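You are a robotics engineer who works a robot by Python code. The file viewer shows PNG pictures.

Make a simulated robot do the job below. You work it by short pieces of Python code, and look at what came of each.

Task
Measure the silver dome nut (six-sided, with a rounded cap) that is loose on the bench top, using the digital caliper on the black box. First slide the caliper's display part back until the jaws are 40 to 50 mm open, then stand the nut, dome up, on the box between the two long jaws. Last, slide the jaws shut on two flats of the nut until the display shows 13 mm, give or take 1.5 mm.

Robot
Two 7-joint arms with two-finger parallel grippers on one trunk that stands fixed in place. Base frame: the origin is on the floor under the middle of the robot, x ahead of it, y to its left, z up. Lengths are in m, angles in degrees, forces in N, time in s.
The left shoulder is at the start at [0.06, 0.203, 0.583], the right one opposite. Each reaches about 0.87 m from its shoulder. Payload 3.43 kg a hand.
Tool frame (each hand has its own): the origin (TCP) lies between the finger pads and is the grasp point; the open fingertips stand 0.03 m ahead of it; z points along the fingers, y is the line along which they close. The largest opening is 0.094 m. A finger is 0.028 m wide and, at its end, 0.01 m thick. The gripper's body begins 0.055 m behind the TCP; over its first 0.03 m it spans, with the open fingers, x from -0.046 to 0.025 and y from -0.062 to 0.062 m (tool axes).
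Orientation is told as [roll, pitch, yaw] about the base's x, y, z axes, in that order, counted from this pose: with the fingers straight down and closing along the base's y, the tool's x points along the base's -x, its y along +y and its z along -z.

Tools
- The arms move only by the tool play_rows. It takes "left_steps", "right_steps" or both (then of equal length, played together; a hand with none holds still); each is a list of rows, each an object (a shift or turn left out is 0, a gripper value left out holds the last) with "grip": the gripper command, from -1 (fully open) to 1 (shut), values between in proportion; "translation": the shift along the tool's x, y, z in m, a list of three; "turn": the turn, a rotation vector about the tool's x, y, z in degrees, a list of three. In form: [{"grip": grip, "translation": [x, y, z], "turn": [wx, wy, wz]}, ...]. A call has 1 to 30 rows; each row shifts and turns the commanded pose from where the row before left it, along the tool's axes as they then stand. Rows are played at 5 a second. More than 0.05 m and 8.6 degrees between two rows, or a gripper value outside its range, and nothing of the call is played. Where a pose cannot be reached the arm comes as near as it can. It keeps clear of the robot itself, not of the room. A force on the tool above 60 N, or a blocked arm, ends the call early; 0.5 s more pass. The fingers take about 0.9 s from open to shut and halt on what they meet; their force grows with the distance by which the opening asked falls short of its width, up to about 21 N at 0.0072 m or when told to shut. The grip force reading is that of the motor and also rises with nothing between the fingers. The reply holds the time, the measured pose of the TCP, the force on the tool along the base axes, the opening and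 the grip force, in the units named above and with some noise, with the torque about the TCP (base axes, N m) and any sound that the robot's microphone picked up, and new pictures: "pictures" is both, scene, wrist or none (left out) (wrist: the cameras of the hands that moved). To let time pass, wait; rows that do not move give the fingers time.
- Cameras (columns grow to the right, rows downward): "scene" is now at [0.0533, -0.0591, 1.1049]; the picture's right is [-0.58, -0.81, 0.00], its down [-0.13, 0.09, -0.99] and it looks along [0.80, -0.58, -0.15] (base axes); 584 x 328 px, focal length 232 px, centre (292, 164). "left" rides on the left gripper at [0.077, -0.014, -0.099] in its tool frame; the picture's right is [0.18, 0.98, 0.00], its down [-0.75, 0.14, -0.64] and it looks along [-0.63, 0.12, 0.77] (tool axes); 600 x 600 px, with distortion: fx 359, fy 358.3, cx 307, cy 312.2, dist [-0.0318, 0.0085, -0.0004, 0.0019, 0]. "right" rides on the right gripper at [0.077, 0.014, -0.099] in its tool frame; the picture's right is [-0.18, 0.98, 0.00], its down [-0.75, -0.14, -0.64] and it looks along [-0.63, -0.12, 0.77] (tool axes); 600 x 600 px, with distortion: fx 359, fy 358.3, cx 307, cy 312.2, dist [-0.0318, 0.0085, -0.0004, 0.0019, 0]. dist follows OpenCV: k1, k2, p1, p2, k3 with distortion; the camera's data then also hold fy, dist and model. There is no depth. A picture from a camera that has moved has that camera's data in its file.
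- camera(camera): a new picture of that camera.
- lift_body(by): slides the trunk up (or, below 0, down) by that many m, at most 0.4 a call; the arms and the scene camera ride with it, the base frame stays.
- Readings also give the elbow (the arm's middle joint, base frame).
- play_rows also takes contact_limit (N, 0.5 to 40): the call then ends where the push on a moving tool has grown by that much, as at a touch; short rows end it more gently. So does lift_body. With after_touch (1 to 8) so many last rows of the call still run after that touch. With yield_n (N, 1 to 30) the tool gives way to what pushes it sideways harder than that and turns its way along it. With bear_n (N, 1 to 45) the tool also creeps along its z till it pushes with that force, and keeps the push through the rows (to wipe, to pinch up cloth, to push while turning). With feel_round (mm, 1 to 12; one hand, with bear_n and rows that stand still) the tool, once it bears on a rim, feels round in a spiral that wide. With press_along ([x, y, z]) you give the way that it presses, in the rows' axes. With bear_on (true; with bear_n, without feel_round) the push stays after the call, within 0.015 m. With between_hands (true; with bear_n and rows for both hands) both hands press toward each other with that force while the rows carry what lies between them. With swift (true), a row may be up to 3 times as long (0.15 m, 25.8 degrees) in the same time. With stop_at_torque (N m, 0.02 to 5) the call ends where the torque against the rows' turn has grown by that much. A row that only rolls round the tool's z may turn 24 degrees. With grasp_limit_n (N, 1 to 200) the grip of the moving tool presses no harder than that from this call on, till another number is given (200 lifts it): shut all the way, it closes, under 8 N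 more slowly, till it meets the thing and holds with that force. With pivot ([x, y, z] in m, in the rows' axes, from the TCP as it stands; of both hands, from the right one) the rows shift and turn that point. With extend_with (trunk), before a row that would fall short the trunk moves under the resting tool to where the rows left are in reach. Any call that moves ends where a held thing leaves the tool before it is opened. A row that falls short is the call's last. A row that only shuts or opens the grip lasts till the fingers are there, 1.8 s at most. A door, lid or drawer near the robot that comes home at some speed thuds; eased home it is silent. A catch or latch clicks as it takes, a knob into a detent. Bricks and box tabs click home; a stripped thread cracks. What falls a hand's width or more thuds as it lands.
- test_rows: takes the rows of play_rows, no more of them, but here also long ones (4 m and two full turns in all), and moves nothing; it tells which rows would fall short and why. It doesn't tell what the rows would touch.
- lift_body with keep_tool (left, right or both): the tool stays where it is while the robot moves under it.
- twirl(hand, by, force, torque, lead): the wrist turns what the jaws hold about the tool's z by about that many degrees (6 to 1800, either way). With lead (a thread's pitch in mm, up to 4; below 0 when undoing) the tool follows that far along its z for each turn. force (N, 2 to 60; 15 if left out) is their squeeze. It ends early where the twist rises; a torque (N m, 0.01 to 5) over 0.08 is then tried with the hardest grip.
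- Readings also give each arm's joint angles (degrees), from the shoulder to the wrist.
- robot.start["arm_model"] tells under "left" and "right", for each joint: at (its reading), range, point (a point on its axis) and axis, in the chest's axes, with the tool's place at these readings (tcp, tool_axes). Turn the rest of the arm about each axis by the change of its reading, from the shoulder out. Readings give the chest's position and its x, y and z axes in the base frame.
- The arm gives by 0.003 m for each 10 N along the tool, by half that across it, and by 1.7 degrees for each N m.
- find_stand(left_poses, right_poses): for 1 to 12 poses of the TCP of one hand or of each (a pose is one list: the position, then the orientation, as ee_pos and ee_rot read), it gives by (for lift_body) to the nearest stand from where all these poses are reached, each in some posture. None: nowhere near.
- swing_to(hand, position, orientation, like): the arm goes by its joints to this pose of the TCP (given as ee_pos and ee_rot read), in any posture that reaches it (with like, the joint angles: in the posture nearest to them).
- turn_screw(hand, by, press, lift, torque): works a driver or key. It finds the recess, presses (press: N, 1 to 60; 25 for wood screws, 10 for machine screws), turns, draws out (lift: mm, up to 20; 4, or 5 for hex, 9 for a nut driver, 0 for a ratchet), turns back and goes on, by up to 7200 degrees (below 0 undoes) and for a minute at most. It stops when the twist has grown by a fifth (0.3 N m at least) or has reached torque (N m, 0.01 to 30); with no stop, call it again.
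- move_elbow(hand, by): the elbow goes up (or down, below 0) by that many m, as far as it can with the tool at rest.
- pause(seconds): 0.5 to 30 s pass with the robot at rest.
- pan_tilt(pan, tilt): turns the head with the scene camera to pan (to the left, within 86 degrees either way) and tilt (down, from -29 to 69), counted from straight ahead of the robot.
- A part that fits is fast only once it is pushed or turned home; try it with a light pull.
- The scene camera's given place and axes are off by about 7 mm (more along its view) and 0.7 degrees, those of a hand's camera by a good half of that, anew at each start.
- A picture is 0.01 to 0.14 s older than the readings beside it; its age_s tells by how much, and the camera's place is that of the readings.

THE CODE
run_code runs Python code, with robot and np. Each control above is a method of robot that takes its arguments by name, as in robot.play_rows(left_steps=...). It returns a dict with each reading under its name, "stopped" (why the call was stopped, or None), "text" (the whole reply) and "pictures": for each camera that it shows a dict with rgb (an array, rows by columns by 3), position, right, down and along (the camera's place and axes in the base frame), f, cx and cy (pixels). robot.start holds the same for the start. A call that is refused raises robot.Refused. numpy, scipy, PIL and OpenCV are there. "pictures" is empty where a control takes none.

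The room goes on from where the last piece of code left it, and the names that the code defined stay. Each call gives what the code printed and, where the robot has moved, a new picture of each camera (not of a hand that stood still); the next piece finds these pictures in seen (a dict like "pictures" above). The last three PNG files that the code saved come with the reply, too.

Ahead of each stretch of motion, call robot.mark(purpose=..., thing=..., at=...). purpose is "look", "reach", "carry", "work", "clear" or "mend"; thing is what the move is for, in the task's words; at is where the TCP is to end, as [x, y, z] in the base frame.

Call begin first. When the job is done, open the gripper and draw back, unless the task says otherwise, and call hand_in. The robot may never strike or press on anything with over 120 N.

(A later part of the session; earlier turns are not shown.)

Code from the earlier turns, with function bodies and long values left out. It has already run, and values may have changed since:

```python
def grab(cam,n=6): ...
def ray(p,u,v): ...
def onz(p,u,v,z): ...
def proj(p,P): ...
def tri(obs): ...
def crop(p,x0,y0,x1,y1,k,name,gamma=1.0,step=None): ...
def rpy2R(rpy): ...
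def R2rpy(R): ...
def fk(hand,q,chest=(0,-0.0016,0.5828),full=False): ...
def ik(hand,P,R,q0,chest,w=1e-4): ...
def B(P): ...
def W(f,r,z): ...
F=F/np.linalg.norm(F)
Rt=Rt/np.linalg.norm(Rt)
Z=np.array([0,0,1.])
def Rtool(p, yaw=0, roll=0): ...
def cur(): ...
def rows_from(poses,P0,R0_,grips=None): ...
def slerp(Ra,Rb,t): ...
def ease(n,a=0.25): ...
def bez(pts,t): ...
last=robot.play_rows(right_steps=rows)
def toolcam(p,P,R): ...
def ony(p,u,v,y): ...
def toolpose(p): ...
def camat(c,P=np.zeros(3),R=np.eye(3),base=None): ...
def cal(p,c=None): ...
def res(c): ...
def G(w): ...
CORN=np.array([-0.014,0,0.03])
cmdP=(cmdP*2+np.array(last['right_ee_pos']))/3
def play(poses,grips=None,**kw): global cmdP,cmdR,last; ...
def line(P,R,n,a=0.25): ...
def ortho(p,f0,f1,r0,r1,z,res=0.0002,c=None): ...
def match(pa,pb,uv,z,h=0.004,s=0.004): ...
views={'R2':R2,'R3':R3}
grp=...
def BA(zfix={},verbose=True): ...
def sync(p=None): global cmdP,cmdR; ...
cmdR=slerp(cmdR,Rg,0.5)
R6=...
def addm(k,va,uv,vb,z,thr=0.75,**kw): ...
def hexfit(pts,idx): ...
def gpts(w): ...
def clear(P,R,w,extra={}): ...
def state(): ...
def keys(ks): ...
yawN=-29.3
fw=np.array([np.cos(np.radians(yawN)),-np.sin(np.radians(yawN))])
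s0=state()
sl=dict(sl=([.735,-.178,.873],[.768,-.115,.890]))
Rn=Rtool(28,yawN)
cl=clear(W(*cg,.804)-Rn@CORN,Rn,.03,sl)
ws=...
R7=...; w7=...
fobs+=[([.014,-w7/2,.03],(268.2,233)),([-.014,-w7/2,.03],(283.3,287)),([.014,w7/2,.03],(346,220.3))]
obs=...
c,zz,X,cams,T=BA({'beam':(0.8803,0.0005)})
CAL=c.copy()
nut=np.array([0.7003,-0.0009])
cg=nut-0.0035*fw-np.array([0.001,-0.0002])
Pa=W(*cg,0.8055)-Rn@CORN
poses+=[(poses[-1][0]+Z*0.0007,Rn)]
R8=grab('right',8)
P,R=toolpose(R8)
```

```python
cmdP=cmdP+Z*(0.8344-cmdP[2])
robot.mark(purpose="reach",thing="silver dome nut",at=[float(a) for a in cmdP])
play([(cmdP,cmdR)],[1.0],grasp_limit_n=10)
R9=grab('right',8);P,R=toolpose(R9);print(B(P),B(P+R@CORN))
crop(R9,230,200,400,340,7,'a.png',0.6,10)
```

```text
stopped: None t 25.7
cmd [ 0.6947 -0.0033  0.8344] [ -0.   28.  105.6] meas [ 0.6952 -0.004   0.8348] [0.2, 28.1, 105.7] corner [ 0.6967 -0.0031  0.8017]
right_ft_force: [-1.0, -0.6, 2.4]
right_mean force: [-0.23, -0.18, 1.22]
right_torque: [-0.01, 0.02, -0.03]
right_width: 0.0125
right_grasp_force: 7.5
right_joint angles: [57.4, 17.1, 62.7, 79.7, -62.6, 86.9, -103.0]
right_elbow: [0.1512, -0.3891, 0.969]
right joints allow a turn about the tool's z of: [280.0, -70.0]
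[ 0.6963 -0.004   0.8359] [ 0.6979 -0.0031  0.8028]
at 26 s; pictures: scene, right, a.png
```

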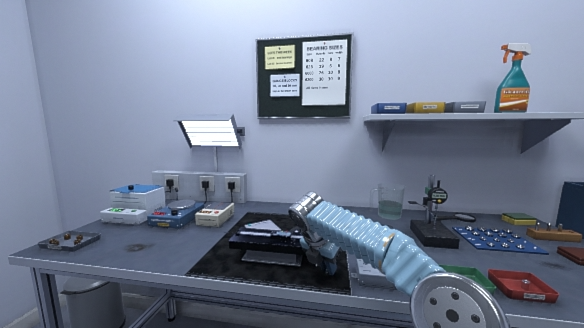

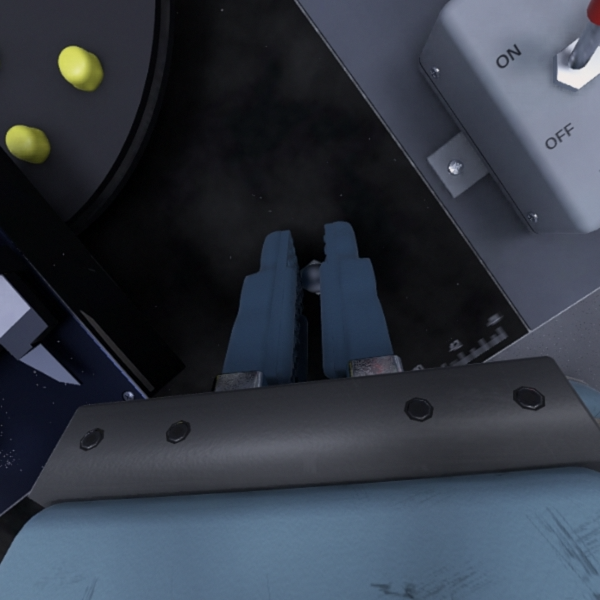

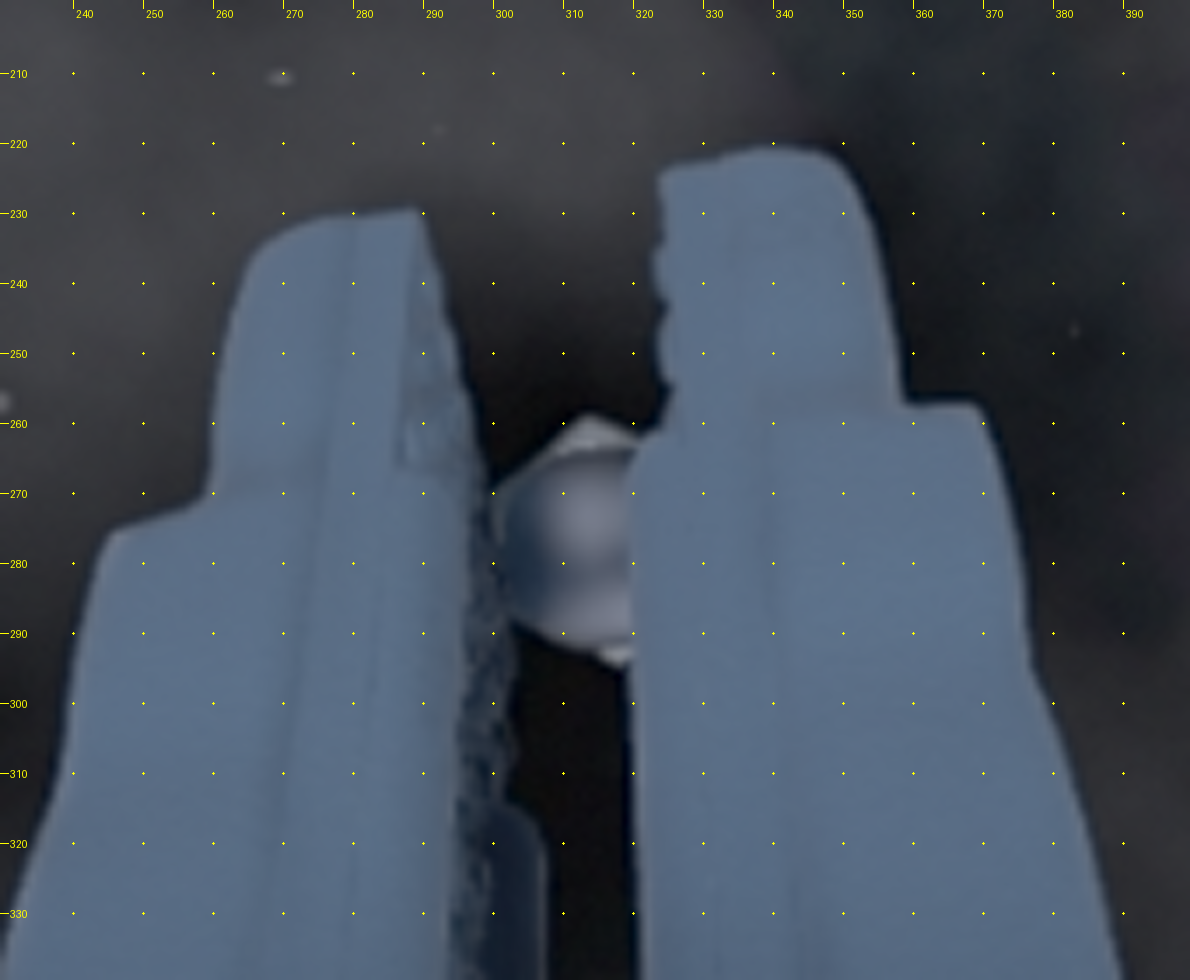

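```python
s0=state()
poses,ws=keys([(0,*s0,.0125),(1,s0[0],s0[1],s0[2]+.006,28,yawN,.0125),(4,.697,-.004,.862,28,-28,.0125),(7,.706,-.022,.902,28,-20,.0125),(10,.738,-.062,.907,29,-8,.0125),(13,.764,-.087,.896,29.5,-.5,.0125),(15,.768,-.090,.889,29,0,.0125)])
cls=[clear(P,R,w,sl) for (P,R),w in zip(poses,ws)]
for (P,R),c_ in zip(poses,cls): print(B(P+R@CORN),c_)
Rpl=Rtool(28,0)
t=robot.test_rows(right_steps=rows_from(poses+[(W(.768,-.09,.873)-Rpl@CORN,Rpl)],cmdP,cmdR))['text'];print(t)
if 'every row' in t and min(min(c_.values()) for c_ in cls)>=7:
    robot.mark(purpose="carry",thing="silver dome nut",at=[float(a) for a in poses[-1][0]])
    play(poses)
    R10=grab('right',8);P,R=toolpose(R10);print(B(P),B(P+R@CORN))
    crop(R10,110,170,450,390,4,'a.png',0.6,20)
```

```text
[ 0.6962 -0.0024  0.8073] {'box': 15, 'cal': 14, 'ctl': 50, 'tog': 57, 'tt': 59, 'sl': 55}
[ 0.6963 -0.0026  0.8218] {'box': 24, 'cal': 23, 'ctl': 50, 'tog': 64, 'tt': 59, 'sl': 57}
[ 0.6966 -0.0032  0.8428] {'box': 23, 'cal': 23, 'ctl': 52, 'tog': 71, 'tt': 59, 'sl': 65}
[ 0.697 -0.004  0.862] {'box': 25, 'cal': 23, 'ctl': 57, 'tog': 73, 'tt': 64, 'sl': 75}
[ 0.6985 -0.0073  0.8786] {'box': 30, 'cal': 25, 'ctl': 68, 'tog': 77, 'tt': 71, 'sl': 85}
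[ 0.7017 -0.0139  0.8937] {'box': 31, 'cal': 22, 'ctl': 82, 'tog': 88, 'tt': 79, 'sl': 87}
[ 0.706 -0.022  0.902] {'box': 32, 'cal': 23, 'ctl': 94, 'tog': 99, 'tt': 82, 'sl': 82}
[ 0.7143 -0.0338  0.9046] {'box': 32, 'cal': 24, 'ctl': 106, 'tog': 113, 'tt': 80, 'sl': 69}
[ 0.7265 -0.0489  0.9064] {'box': 33, 'cal': 25, 'ctl': 120, 'tog': 130, 'tt': 76, 'sl': 53}
[ 0.738 -0.062  0.907] {'box': 34, 'cal': 26, 'ctl': 132, 'tog': 138, 'tt': 72, 'sl': 41}
[ 0.7483 -0.0725  0.9049] {'box': 32, 'cal': 24, 'ctl': 141, 'tog': 139, 'tt': 65, 'sl': 30}
[ 0.758  -0.0817  0.9004] {'box': 27, 'cal': 19, 'ctl': 142, 'tog': 140, 'tt': 57, 'sl': 20}
[ 0.764 -0.087  0.896] {'box': 23, 'cal': 15, 'ctl': 141, 'tog': 141, 'tt': 51, 'sl': 13}
[ 0.7668 -0.0891  0.8925] {'box': 19, 'cal': 11, 'ctl': 140, 'tog': 140, 'tt': 46, 'sl': 10}
[ 0.768 -0.09   0.889] {'box': 16, 'cal': 8, 'ctl': 139, 'tog': 140, 'tt': 43, 'sl': 9}
every row is in reach
stopped: None t 29.2
cmd [ 0.7657 -0.09    0.922 ] [ -0.   29.  134.9] meas [ 0.7658 -0.0917  0.9215] [-0.1, 28.9, 135.0] corner [ 0.7681 -0.0918  0.8885]
right_ft_force: [-0.4, -0.2, 0.1]
right_torque: [-0.05, 0.0, 0.0]
right_width: 0.0122
right_grasp_force: 9.5
right_joint angles: [21.6, 37.6, 55.9, 27.8, -78.1, 98.3, -148.4]
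right_elbow: [0.2788, -0.3439, 0.9199]
right joints allow a turn about the tool's z of: [320.0, -20.0]
[ 0.7664 -0.0913  0.9223] [ 0.7687 -0.0914  0.8893]
at 29 s; pictures: scene, right, a.png
```

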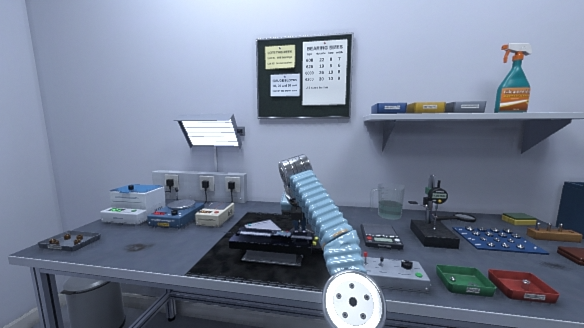

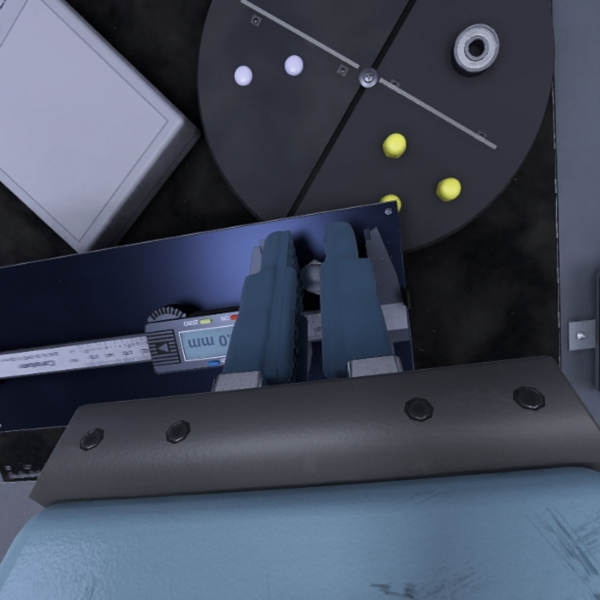

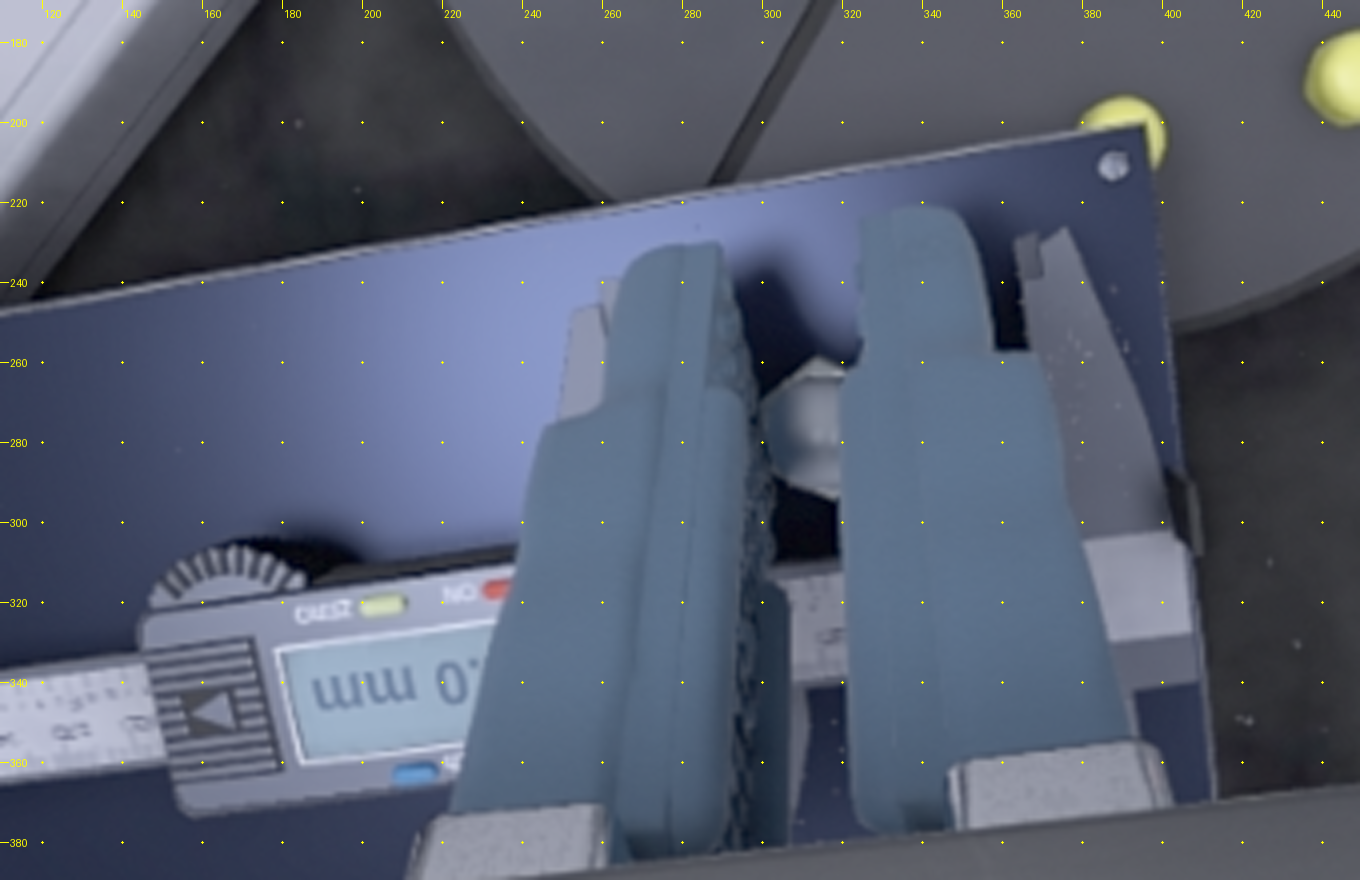

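```python
C=cal(R10);P,R=toolpose(R10)
for k,(u,v,z) in dict(fj1=(366,240,.880),fj2=(368,256,.880),mjtipL=(259,239.5,.880),beam=(310,310,.880),scr=(387.7,210.7,.8715),tri=(162,347,.888),FR=(395.7,200,.8717)).items(): print(k,B(onz(C,u,v,z)))
print('ref',B(X['scrFR']),B(X['FR']),B(X['tri']),B(onz(cams['R6'],372.5,162,.880)))
print('corner',B(P+R@CORN),'nut',B(onz(C,316.3,276.5,(P+R@CORN)[2]+.005)))
q=camat(CAL)
def onx(p,u,v,x):
    o,d=ray(p,u,v);return o+d*(x-o[0])/d[0]
for uv in [(265,237),(259,270),(245,276),(238,312),(222,372),(352,227),(358.5,257),(369.5,257.5),(377,295),(392,354)]: print(uv,onx(q,*uv,.012))
```

```text
fj1 [ 0.7843 -0.0679  0.88  ]
fj2 [ 0.7771 -0.0678  0.88  ]
mjtipL [ 0.7917 -0.1159  0.88  ]
beam [ 0.7559 -0.0974  0.88  ]
scr [ 0.7959 -0.056   0.8715]
tri [ 0.7487 -0.17    0.888 ]
FR [ 0.8    -0.0519  0.8717]
ref [ 0.7959 -0.0552  0.8715] [ 0.8003 -0.0511  0.8717] [ 0.748  -0.1308  0.8877] [ 0.7916 -0.1163  0.88  ]
corner [ 0.7687 -0.0914  0.8893] nut [ 0.7725 -0.091   0.8943]
(265, 237) [ 0.012  -0.0171  0.0305]
(259, 270) [ 0.012  -0.0168  0.0068]
(245, 276) [ 0.012  -0.0215  0.0043]
(238, 312) [ 0.012  -0.0209 -0.015 ]
(222, 372) [ 0.012  -0.0214 -0.0384]
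(352, 227) [0.012  0.0173 0.0276]
(358.5, 257) [0.012  0.0176 0.0059]
(369.5, 257.5) [0.012  0.0211 0.0046]
(377, 295) [ 0.012   0.0207 -0.0156]
(392, 354) [ 0.012   0.021  -0.0387]
at 29 s; pictures: none, as the robot has not moved
```

```python
Pa=W(.7675,-.0893,0.877)-Rpl@CORN
poses=line(Pa,Rpl,3,0.1)+[(Pa-Z*0.001*i,Rpl) for i in range(1,9)]
poses+=[(poses[-1][0]+Z*0.0002,Rpl)]
robot.mark(purpose="carry",thing="silver dome nut",at=[float(a) for a in Pa-Z*0.004])
play(poses,contact_limit=2.5,after_touch=1)
R11=grab('right',8);P,R=toolpose(R11);print(B(P),B(P+R@CORN))
crop(R11,230,190,410,340,7,'a.png',0.6,10)
```

```text
stopped: None t 31.7
cmd [ 0.7658 -0.0893  0.9023] [  0.   28.  134.9] meas [ 0.765  -0.0898  0.9068] [-0.3, 28.3, 134.7] corner [ 0.7669 -0.09    0.8737]
right_ft_force: [-0.7, -0.7, -0.3]
right_torque: [0.01, 0.01, -0.01]
right_width: 0.0122
right_grasp_force: 10.4
right_joint angles: [27.1, 35.7, 57.2, 36.1, -74.6, 95.9, -144.3]
right_elbow: [0.2648, -0.3607, 0.9192]
right joints allow a turn about the tool's z of: [320.0, -20.0]
a touch in row 9; it went on from row 12
[ 0.7664 -0.0893  0.9084] [ 0.7684 -0.0896  0.8754]
at 32 s; pictures: scene, right, a.png
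```

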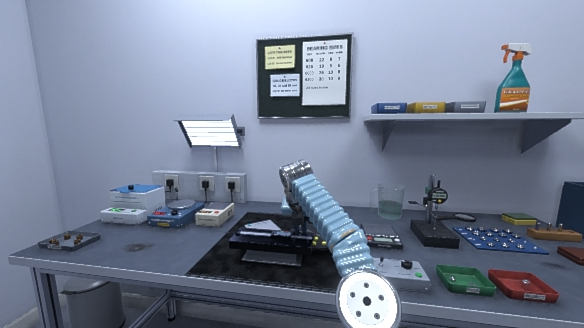

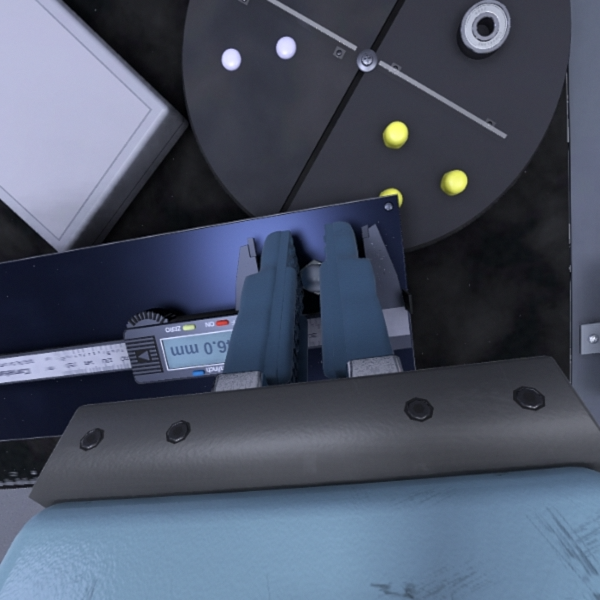

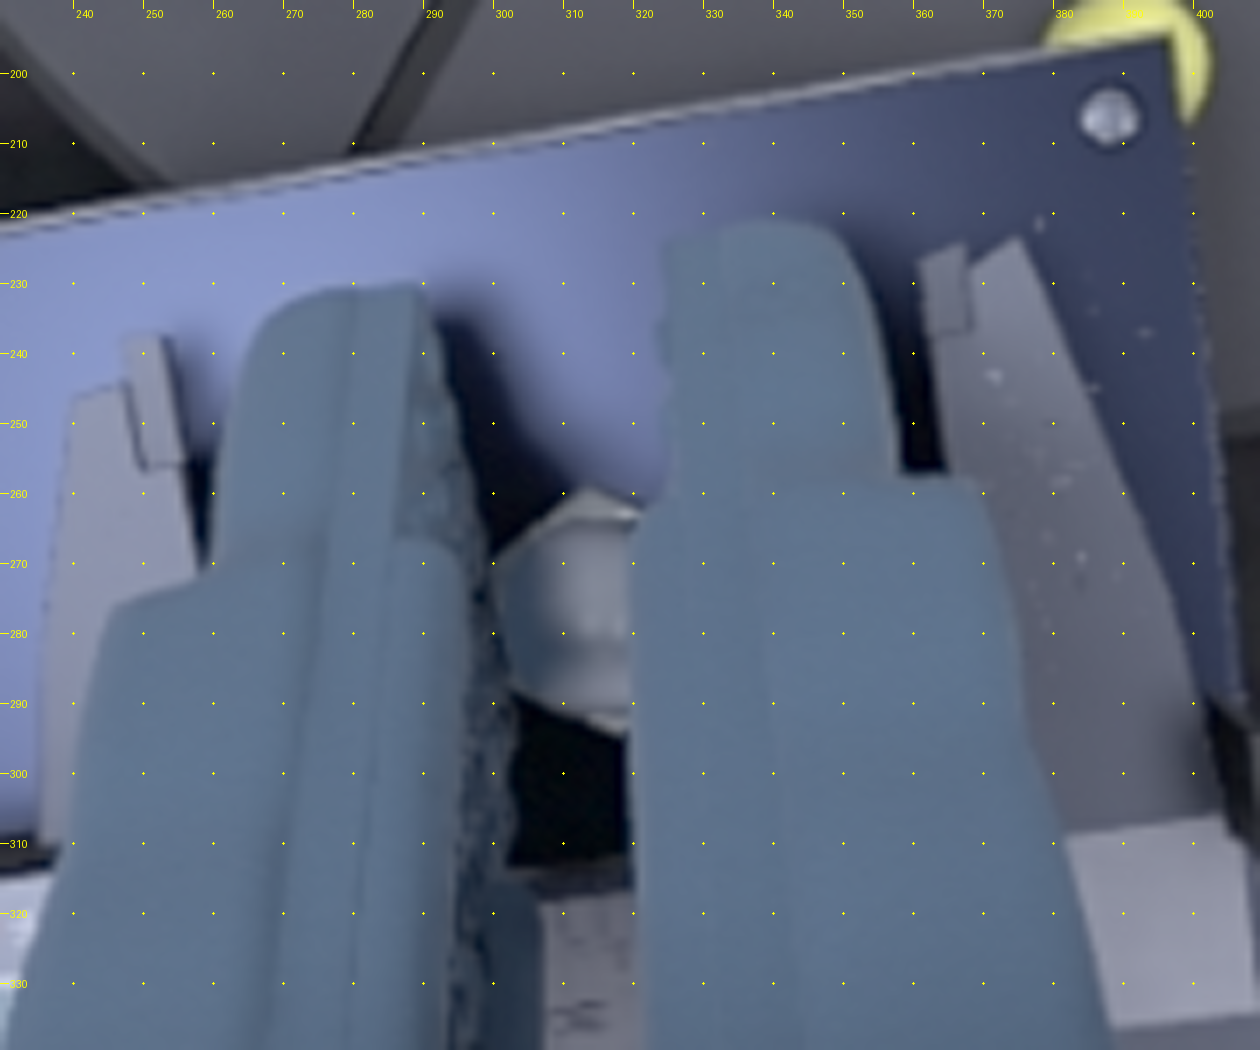

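```python
cmdP=cmdP+Z*(0.9072-cmdP[2])
s0=state()
poses,ws=keys([(0,*s0,.018),(1,s0[0],s0[1],s0[2]+.005,28.3,0,.018),(3,.762,s0[1],.897,30,0,.018),(4,.757,-.094,.902,30.5,0,.022),(6,.748,-.120,.904,31.5,0,.058),(8,.7445,-.143,.901,32,0,.073),(9,.7442,-.1465,.898,32,0,.073)])
t=robot.test_rows(right_steps=rows_from(poses,cmdP,cmdR))['text'];print(t)
for (P,R),w in zip(poses,ws): print(B(P+R@CORN),round(w,3),clear(P,R,w,sl)['sl'])
if 'every row' in t:
    robot.mark(purpose="clear",thing="silver dome nut",at=[float(a) for a in cmdP])
    play([(cmdP,cmdR)],[G(.0182)])
    R12=grab('right',4);crop(R12,230,190,410,340,6,'b.png',0.6,10)
    if last['right_width']>0.016:
        robot.mark(purpose="reach",thing="caliper's display part",at=[float(a) for a in poses[-1][0]])
        play(poses,[None if w<.0185 else G(w) for w in ws])
        R13=grab('right',8);P,R=toolpose(R13);print(B(P),B(P+R@CORN))
        crop(R13,190,140,540,370,4,'a.png',0.6,20)
```

```text
every row is in reach
[ 0.7675 -0.0893  0.8791] 0.018 7
[ 0.7657 -0.0893  0.8881] 0.018 7
[ 0.762  -0.0893  0.897 ] 0.018 10
[ 0.757 -0.094  0.902] 0.022 12
[ 0.7519 -0.1056  0.9035] 0.039 13
[ 0.748 -0.12   0.904] 0.058 14
[ 0.7457 -0.1333  0.903 ] 0.068 13
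[ 0.7445 -0.143   0.901 ] 0.073 11
[ 0.7442 -0.1465  0.898 ] 0.073 9
stopped: None t 32.8
cmd [ 0.7658 -0.0893  0.9072] [  0.   28.  134.9] meas [ 0.7647 -0.0898  0.9066] [-0.1, 28.1, 134.9] corner [ 0.7665 -0.0898  0.8735]
right_ft_force: [-0.1, -0.1, 0.9]
right_mean force: [-0.15, -0.01, 0.39]
right_torque: [0.04, 0.0, 0.01]
right_width: 0.0183
right_grasp_force: 0.0
right_joint angles: [26.8, 35.8, 57.0, 35.8, -74.7, 96.2, -144.6]
right_elbow: [0.264, -0.3614, 0.9199]
right joints allow a turn about the tool's z of: [320.0, -20.0]
stopped: None t 35.0
cmd [ 0.7402 -0.1465  0.9309] [  0.   32.  134.9] meas [ 0.7381 -0.1468  0.9299] [-0.3, 31.9, 134.8] corner [ 0.7421 -0.1469  0.897 ]
right_ft_force: [-0.5, -0.5, 0.1]
right_torque: [0.0, -0.02, -0.03]
right_width: 0.0734
right_grasp_force: 0.1
right_joint angles: [15.3, 37.5, 52.5, 32.1, -79.0, 97.2, -140.7]
right_elbow: [0.2859, -0.3231, 0.9291]
right joints allow a turn about the tool's z of: [310.0, -30.0]
[ 0.7414 -0.146   0.9306] [ 0.7453 -0.1461  0.8977]
at 35 s; pictures: scene, right, b.png, a.png
```

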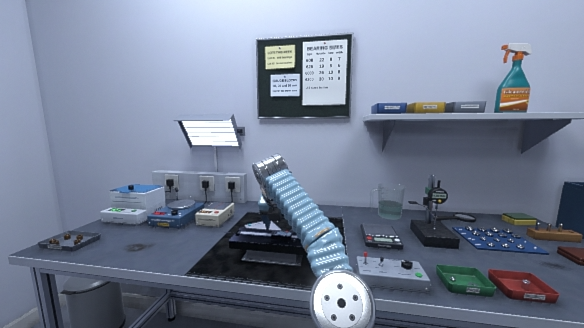

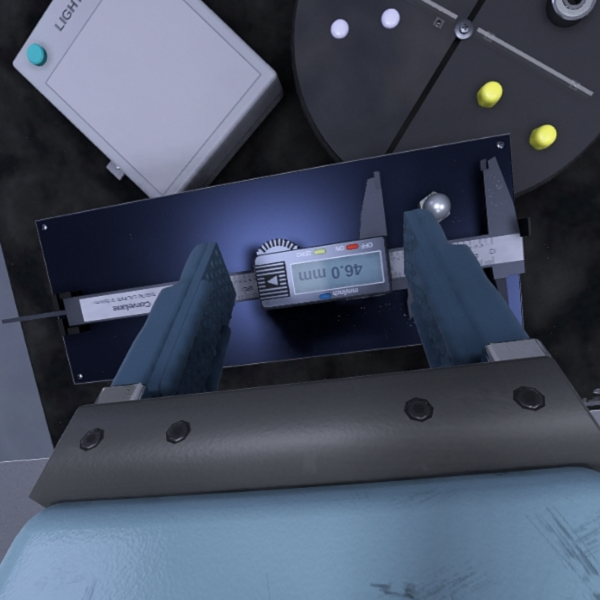

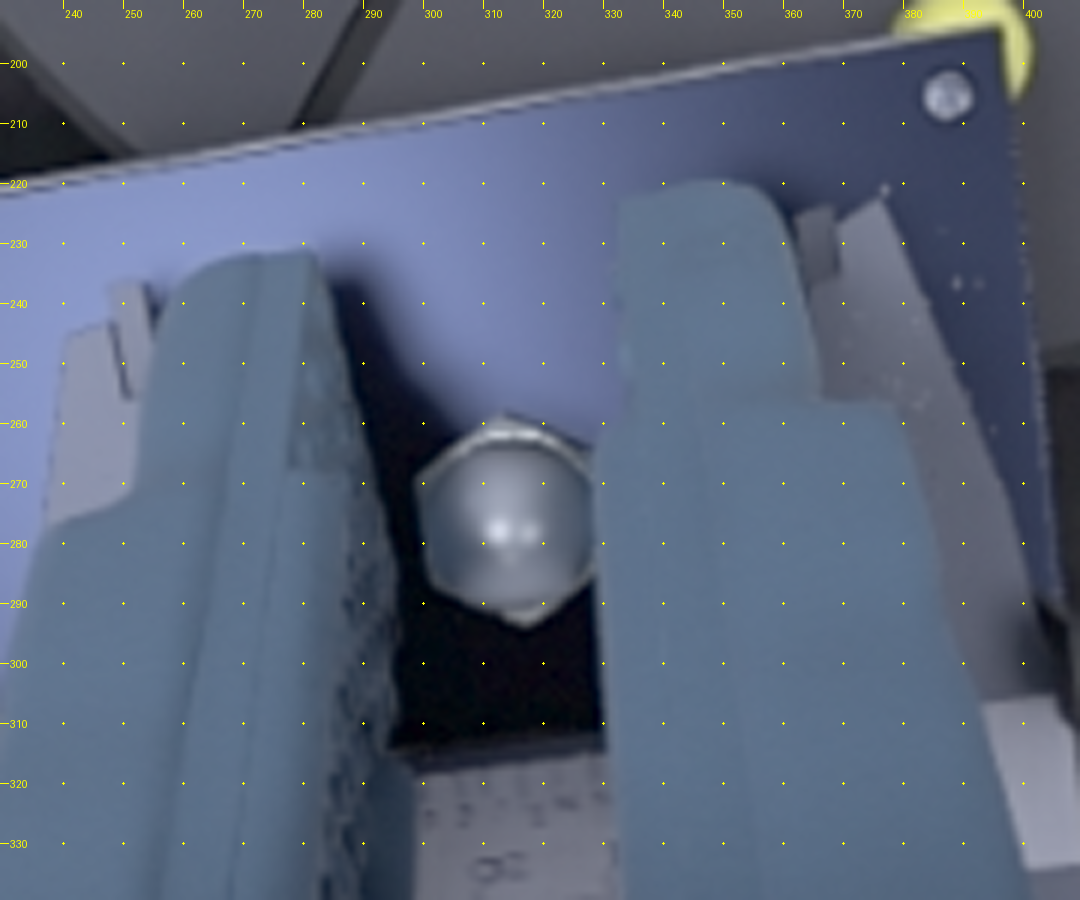

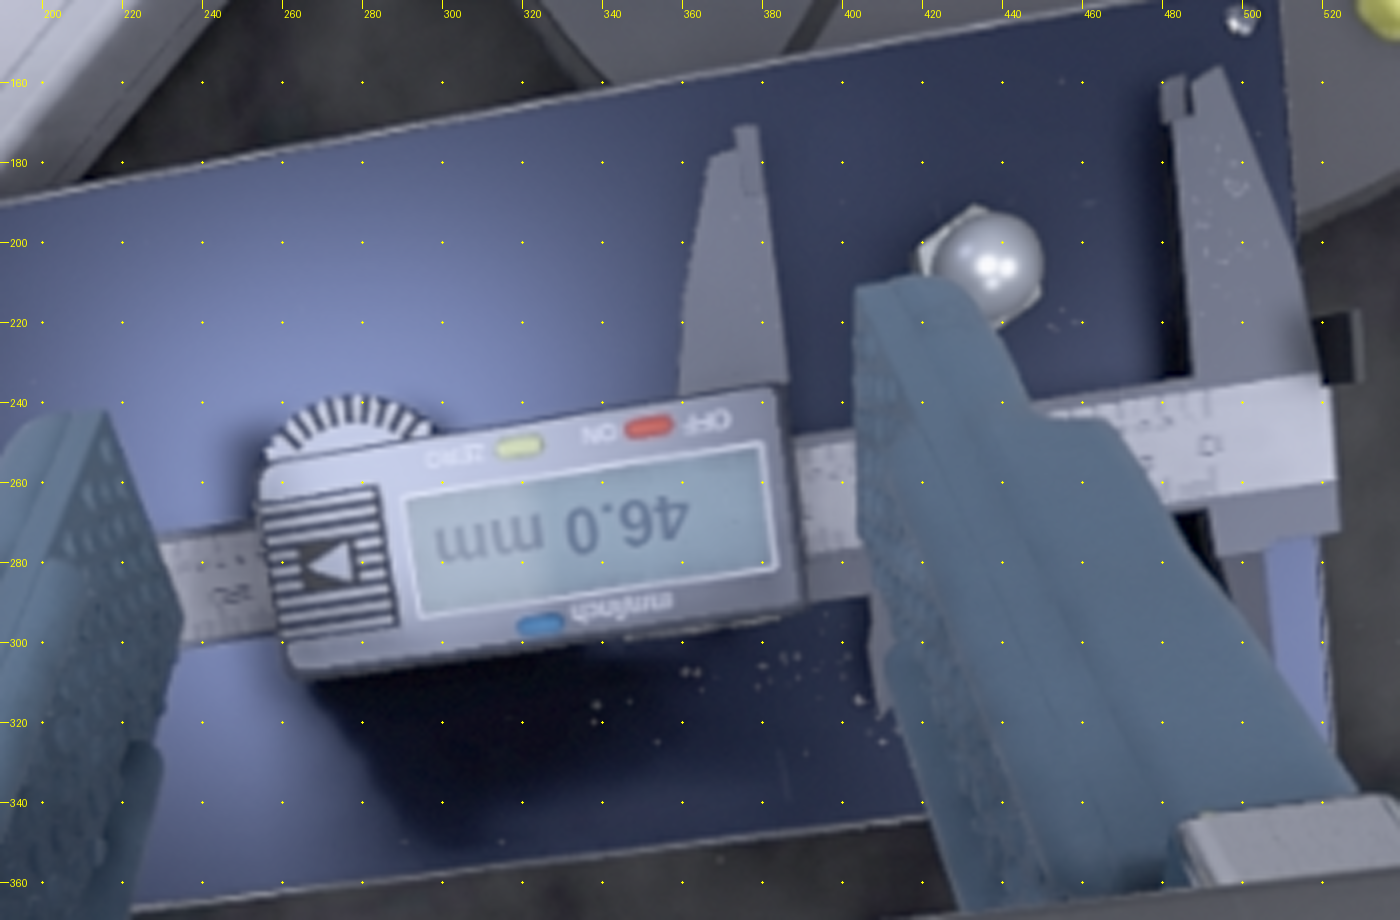

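```python
def rel(p,uv):
    P,R=toolpose(p);return B(onz(cal(p),*uv,.888))-B(P+R@CORN)
a=rel(R6,(314.3,251.5));b=rel(R13,(319.3,250.7));print(a,b)
d=(b-a)[:2];s0=state();print(d)
Rg=Rtool(31,0);Pa=W(s0[0]+d[0],s0[1]+d[1],0.8832)-Rg@CORN
if np.abs(d).max()<0.004:
    robot.mark(purpose="reach",thing="caliper's display part",at=[float(a) for a in Pa])
    play(line(Pa,Rg,4,0.2),contact_limit=3)
    if last['stopped'] is None:
        play([(cmdP,cmdR)],[1.0],grasp_limit_n=9)
    R14=grab('right',6);P,R=toolpose(R14);print(B(P),B(P+R@CORN))
    crop(R14,190,140,540,370,4,'a.png',0.6,20)
```

```text
[0.0142 0.001  0.0041] [ 0.0144  0.0021 -0.0097]
[0.0002 0.0011]
stopped: None t 36.3
cmd [ 0.741  -0.1454  0.9161] [  0.   31.  134.9] meas [ 0.7399 -0.1466  0.9157] [-0.1, 31.5, 134.9] corner [ 0.7437 -0.1467  0.8828]
right_ft_force: [0.3, -0.8, 0.4]
right_torque: [-0.02, 0.0, 0.0]
right_width: 0.0734
right_grasp_force: 0.0
right_joint angles: [19.8, 35.8, 53.6, 39.2, -76.4, 95.1, -137.2]
right_elbow: [0.2751, -0.336, 0.9283]
right joints allow a turn about the tool's z of: [310.0, -30.0]
stopped: None t 37.3
cmd [ 0.741  -0.1454  0.9161] [  0.   31.  134.9] meas [ 0.7395 -0.1468  0.9157] [-0.2, 31.2, 134.9] corner [ 0.7431 -0.1469  0.8828]
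right_ft_force: [-0.8, 0.8, 2.3]
right_mean force: [-0.1, -0.03, 0.28]
right_torque: [-0.01, 0.03, 0.04]
right_width: 0.0629
right_grasp_force: 8.4
right_joint angles: [19.7, 35.9, 53.5, 38.9, -76.3, 95.3, -137.4]
right_elbow: [0.2776, -0.3372, 0.9272]
right joints allow a turn about the tool's z of: [310.0, -30.0]
[ 0.7407 -0.1447  0.917 ] [ 0.7443 -0.1447  0.8841]
at 37 s; pictures: scene, right, a.png
```

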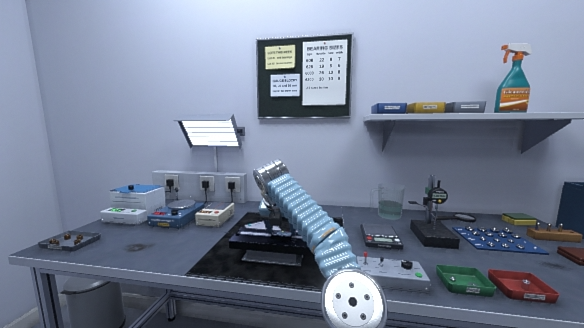

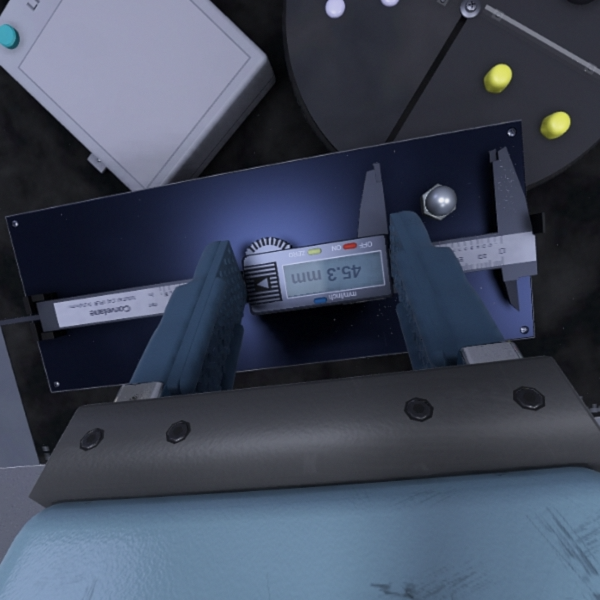

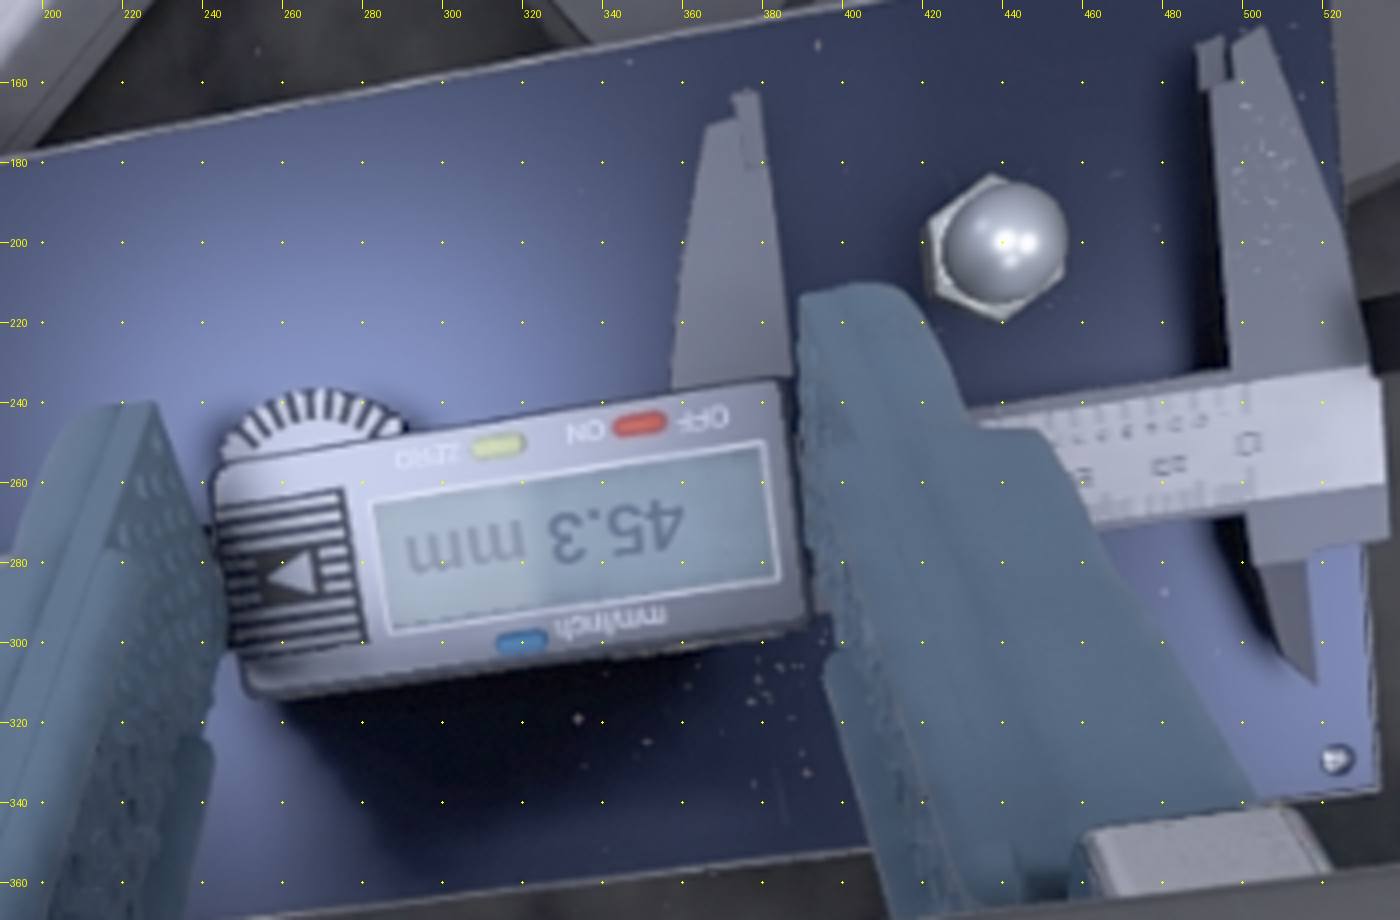

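```python
ds=np.cumsum([2,4,4,4,3,3,3,3,2,1.5,1.2,1,.8,.7])/1000;print(ds[-1])
poses=[(cmdP+Rt*d_,cmdR) for d_ in ds]
robot.mark(purpose="work",thing="caliper's display part",at=[float(a) for a in poses[-1][0]])
play(poses,contact_limit=4.5)
R15=grab('right',6);P,R=toolpose(R15);print(B(P),B(P+R@CORN))
crop(R15,220,120,480,330,5,'a.png',0.6,20)
```

```text
0.0332
stopped: None t 40.4
cmd [ 0.741  -0.1122  0.9161] [  0.   31.  134.9] meas [ 0.74   -0.1126  0.9163] [-0.4, 31.0, 134.8] corner [ 0.7434 -0.1128  0.8834]
right_ft_force: [1.3, 3.3, -0.4]
right_torque: [0.14, -0.04, -0.06]
right_width: 0.0629
right_grasp_force: 8.6
right_joint angles: [27.4, 31.3, 55.2, 46.0, -71.8, 92.9, -137.1]
right_elbow: [0.2486, -0.3571, 0.935]
right joints allow a turn about the tool's z of: [310.0, -30.0]
[ 0.7422 -0.1127  0.9172] [ 0.7457 -0.1129  0.8843]
at 40 s; pictures: scene, right, a.png
```

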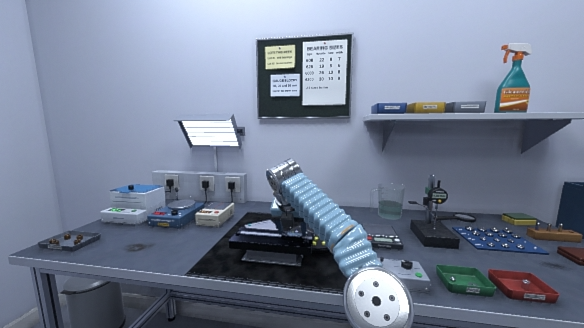

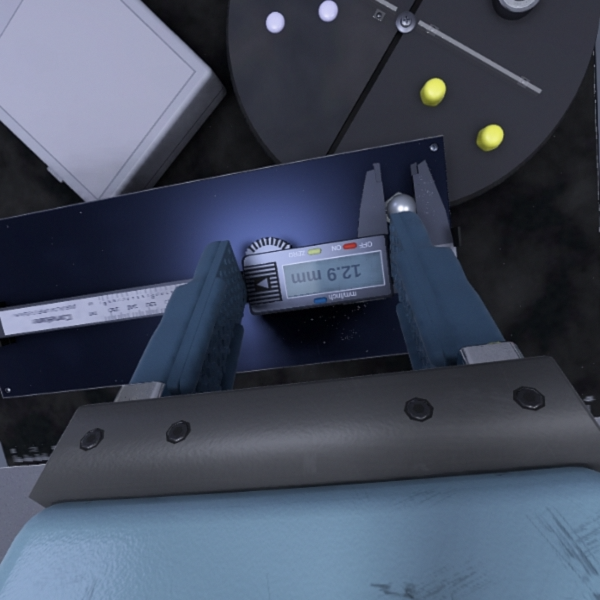

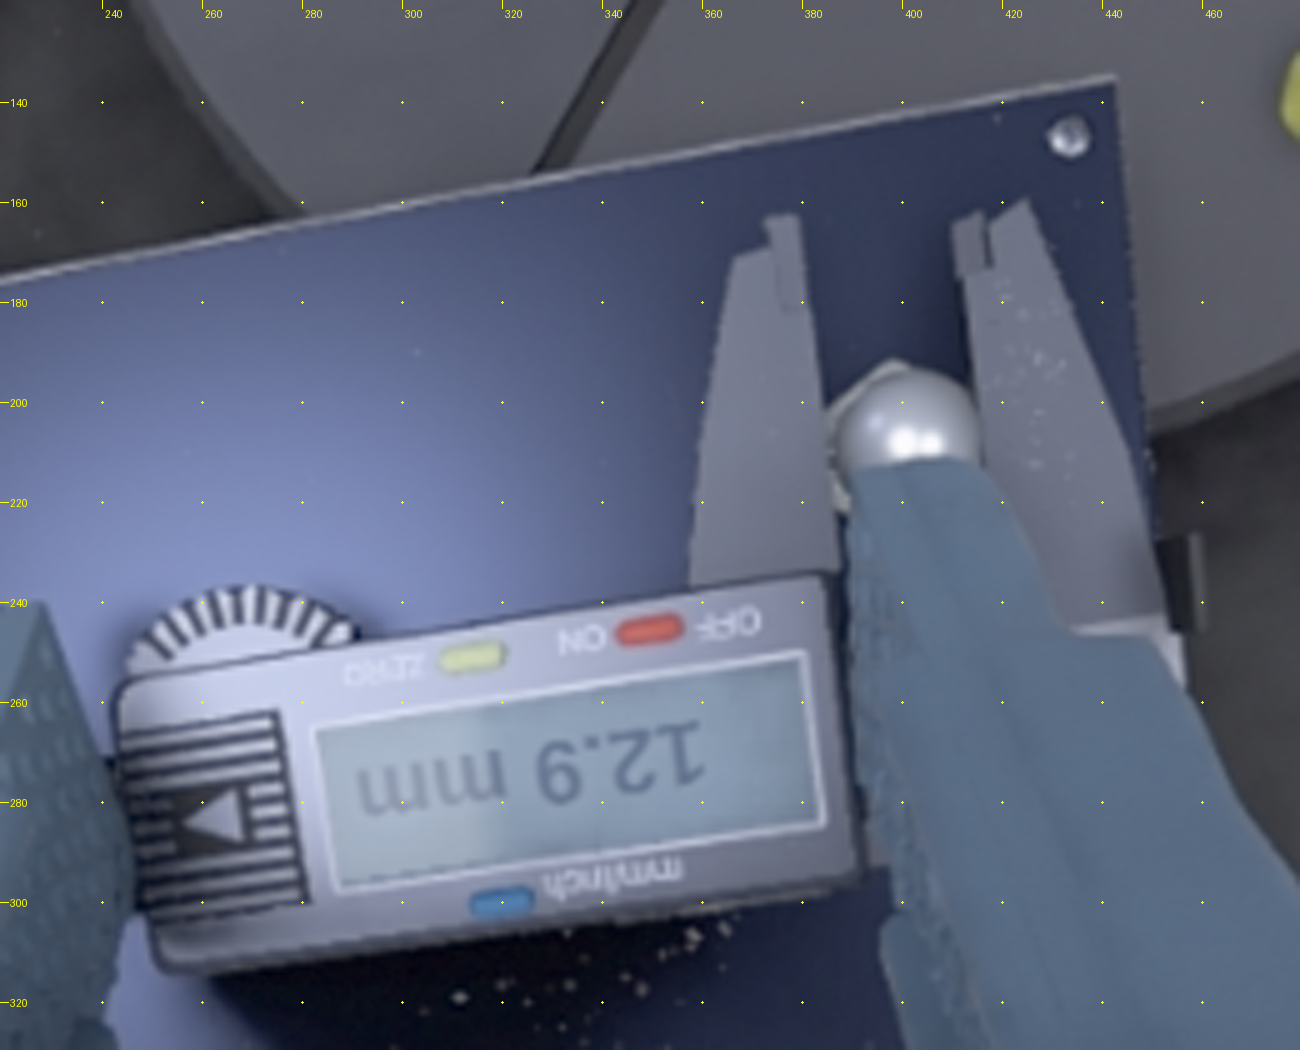

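```python
s0=state()
poses,ws=keys([(0,*s0,.075),(1,s0[0],s0[1],s0[2]+.006,31.3,0,.078),(3,.738,-.111,.915,34,0,.094),(6,.722,-.105,.965,40,0,.094),(8,.715,-.102,.98,42,0,.094)])
t=robot.test_rows(right_steps=rows_from(poses,cmdP,cmdR))['text'];print(t)
if 'every row' in t:
    robot.mark(purpose="clear",thing="caliper's display part",at=[float(a) for a in poses[-1][0]])
    play([(cmdP,cmdR)]+poses,[G(.075)]+[G(w) for w in ws])
    R16=grab('right',8)
    crop(R16,230,150,430,310,6,'a.png',0.6)
```

```text
every row is in reach
stopped: None t 42.8
cmd [ 0.7053 -0.102   1.0117] [  0.   42.  134.9] meas [ 0.7053 -0.101   1.0108] [0.1, 41.9, 134.9] corner [ 0.7149 -0.1009  0.9791]
right_ft_force: [1.0, 0.4, 0.1]
right_torque: [-0.02, 0.0, -0.02]
right_width: 0.0935
right_grasp_force: 0.1
right_joint angles: [22.3, 24.4, 56.1, 44.8, -78.2, 94.3, -138.4]
right_elbow: [0.219, -0.3344, 0.9708]
right joints allow a turn about the tool's z of: [310.0, -30.0]
at 43 s; pictures: scene, right, a.png
```

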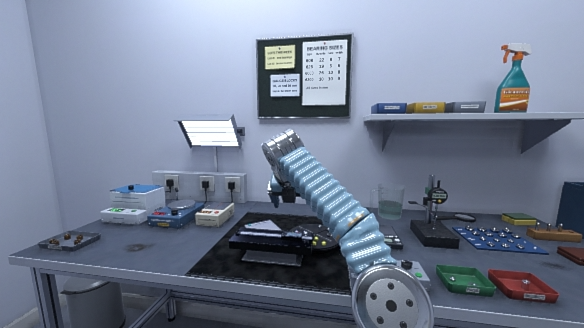

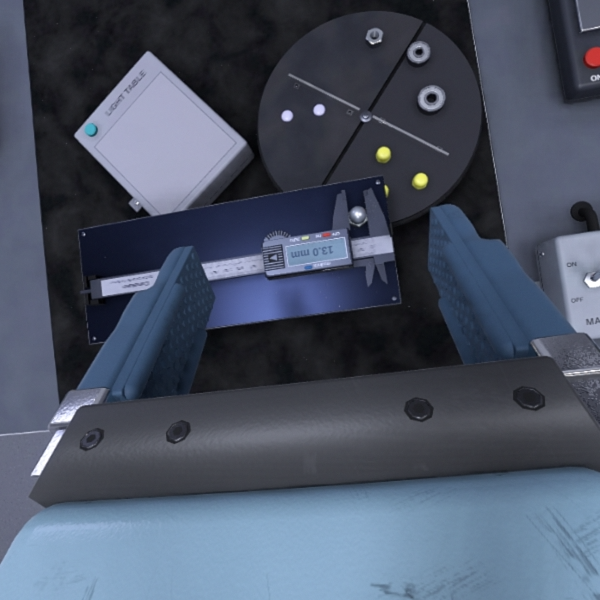

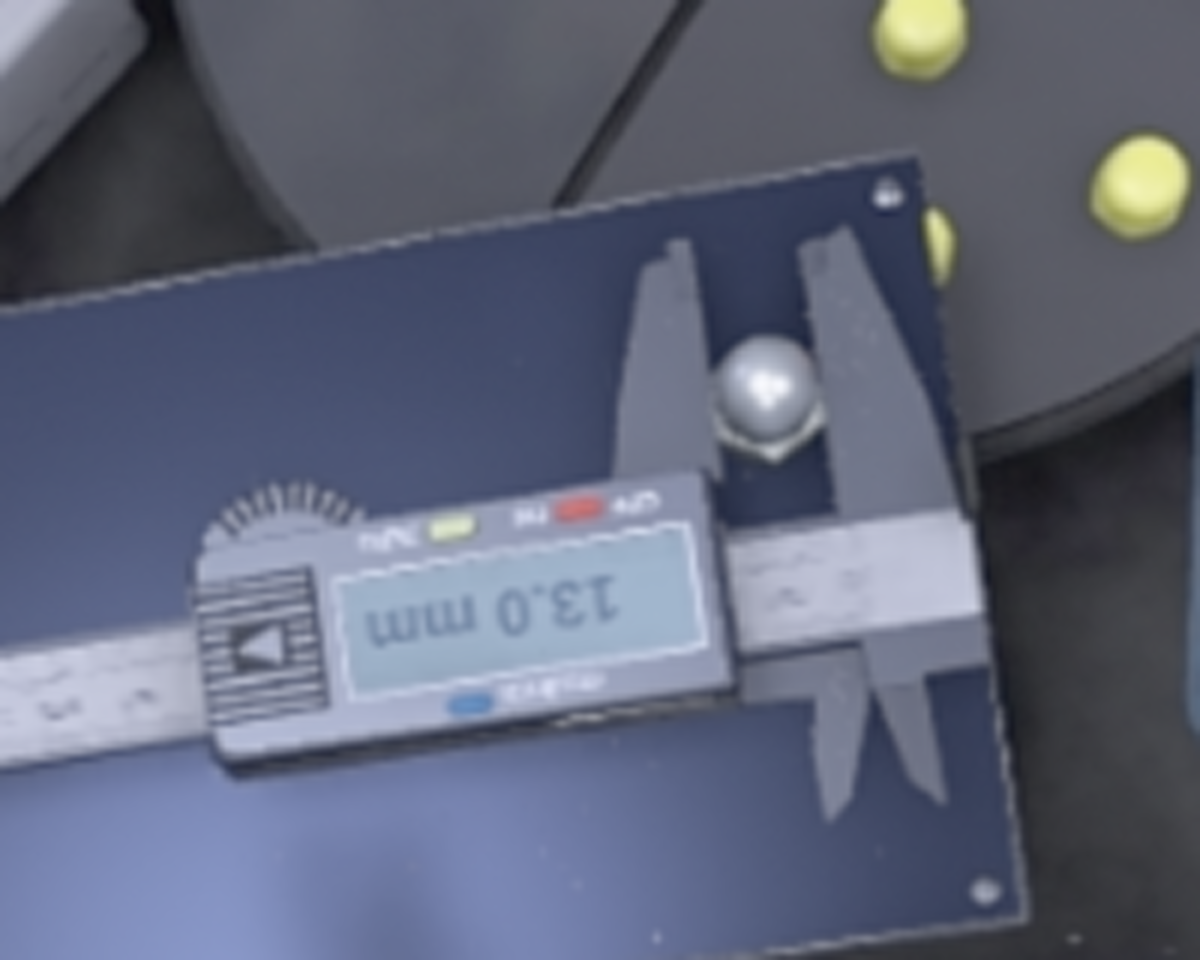

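Request:
hand_in()

```text
Handed in.
```

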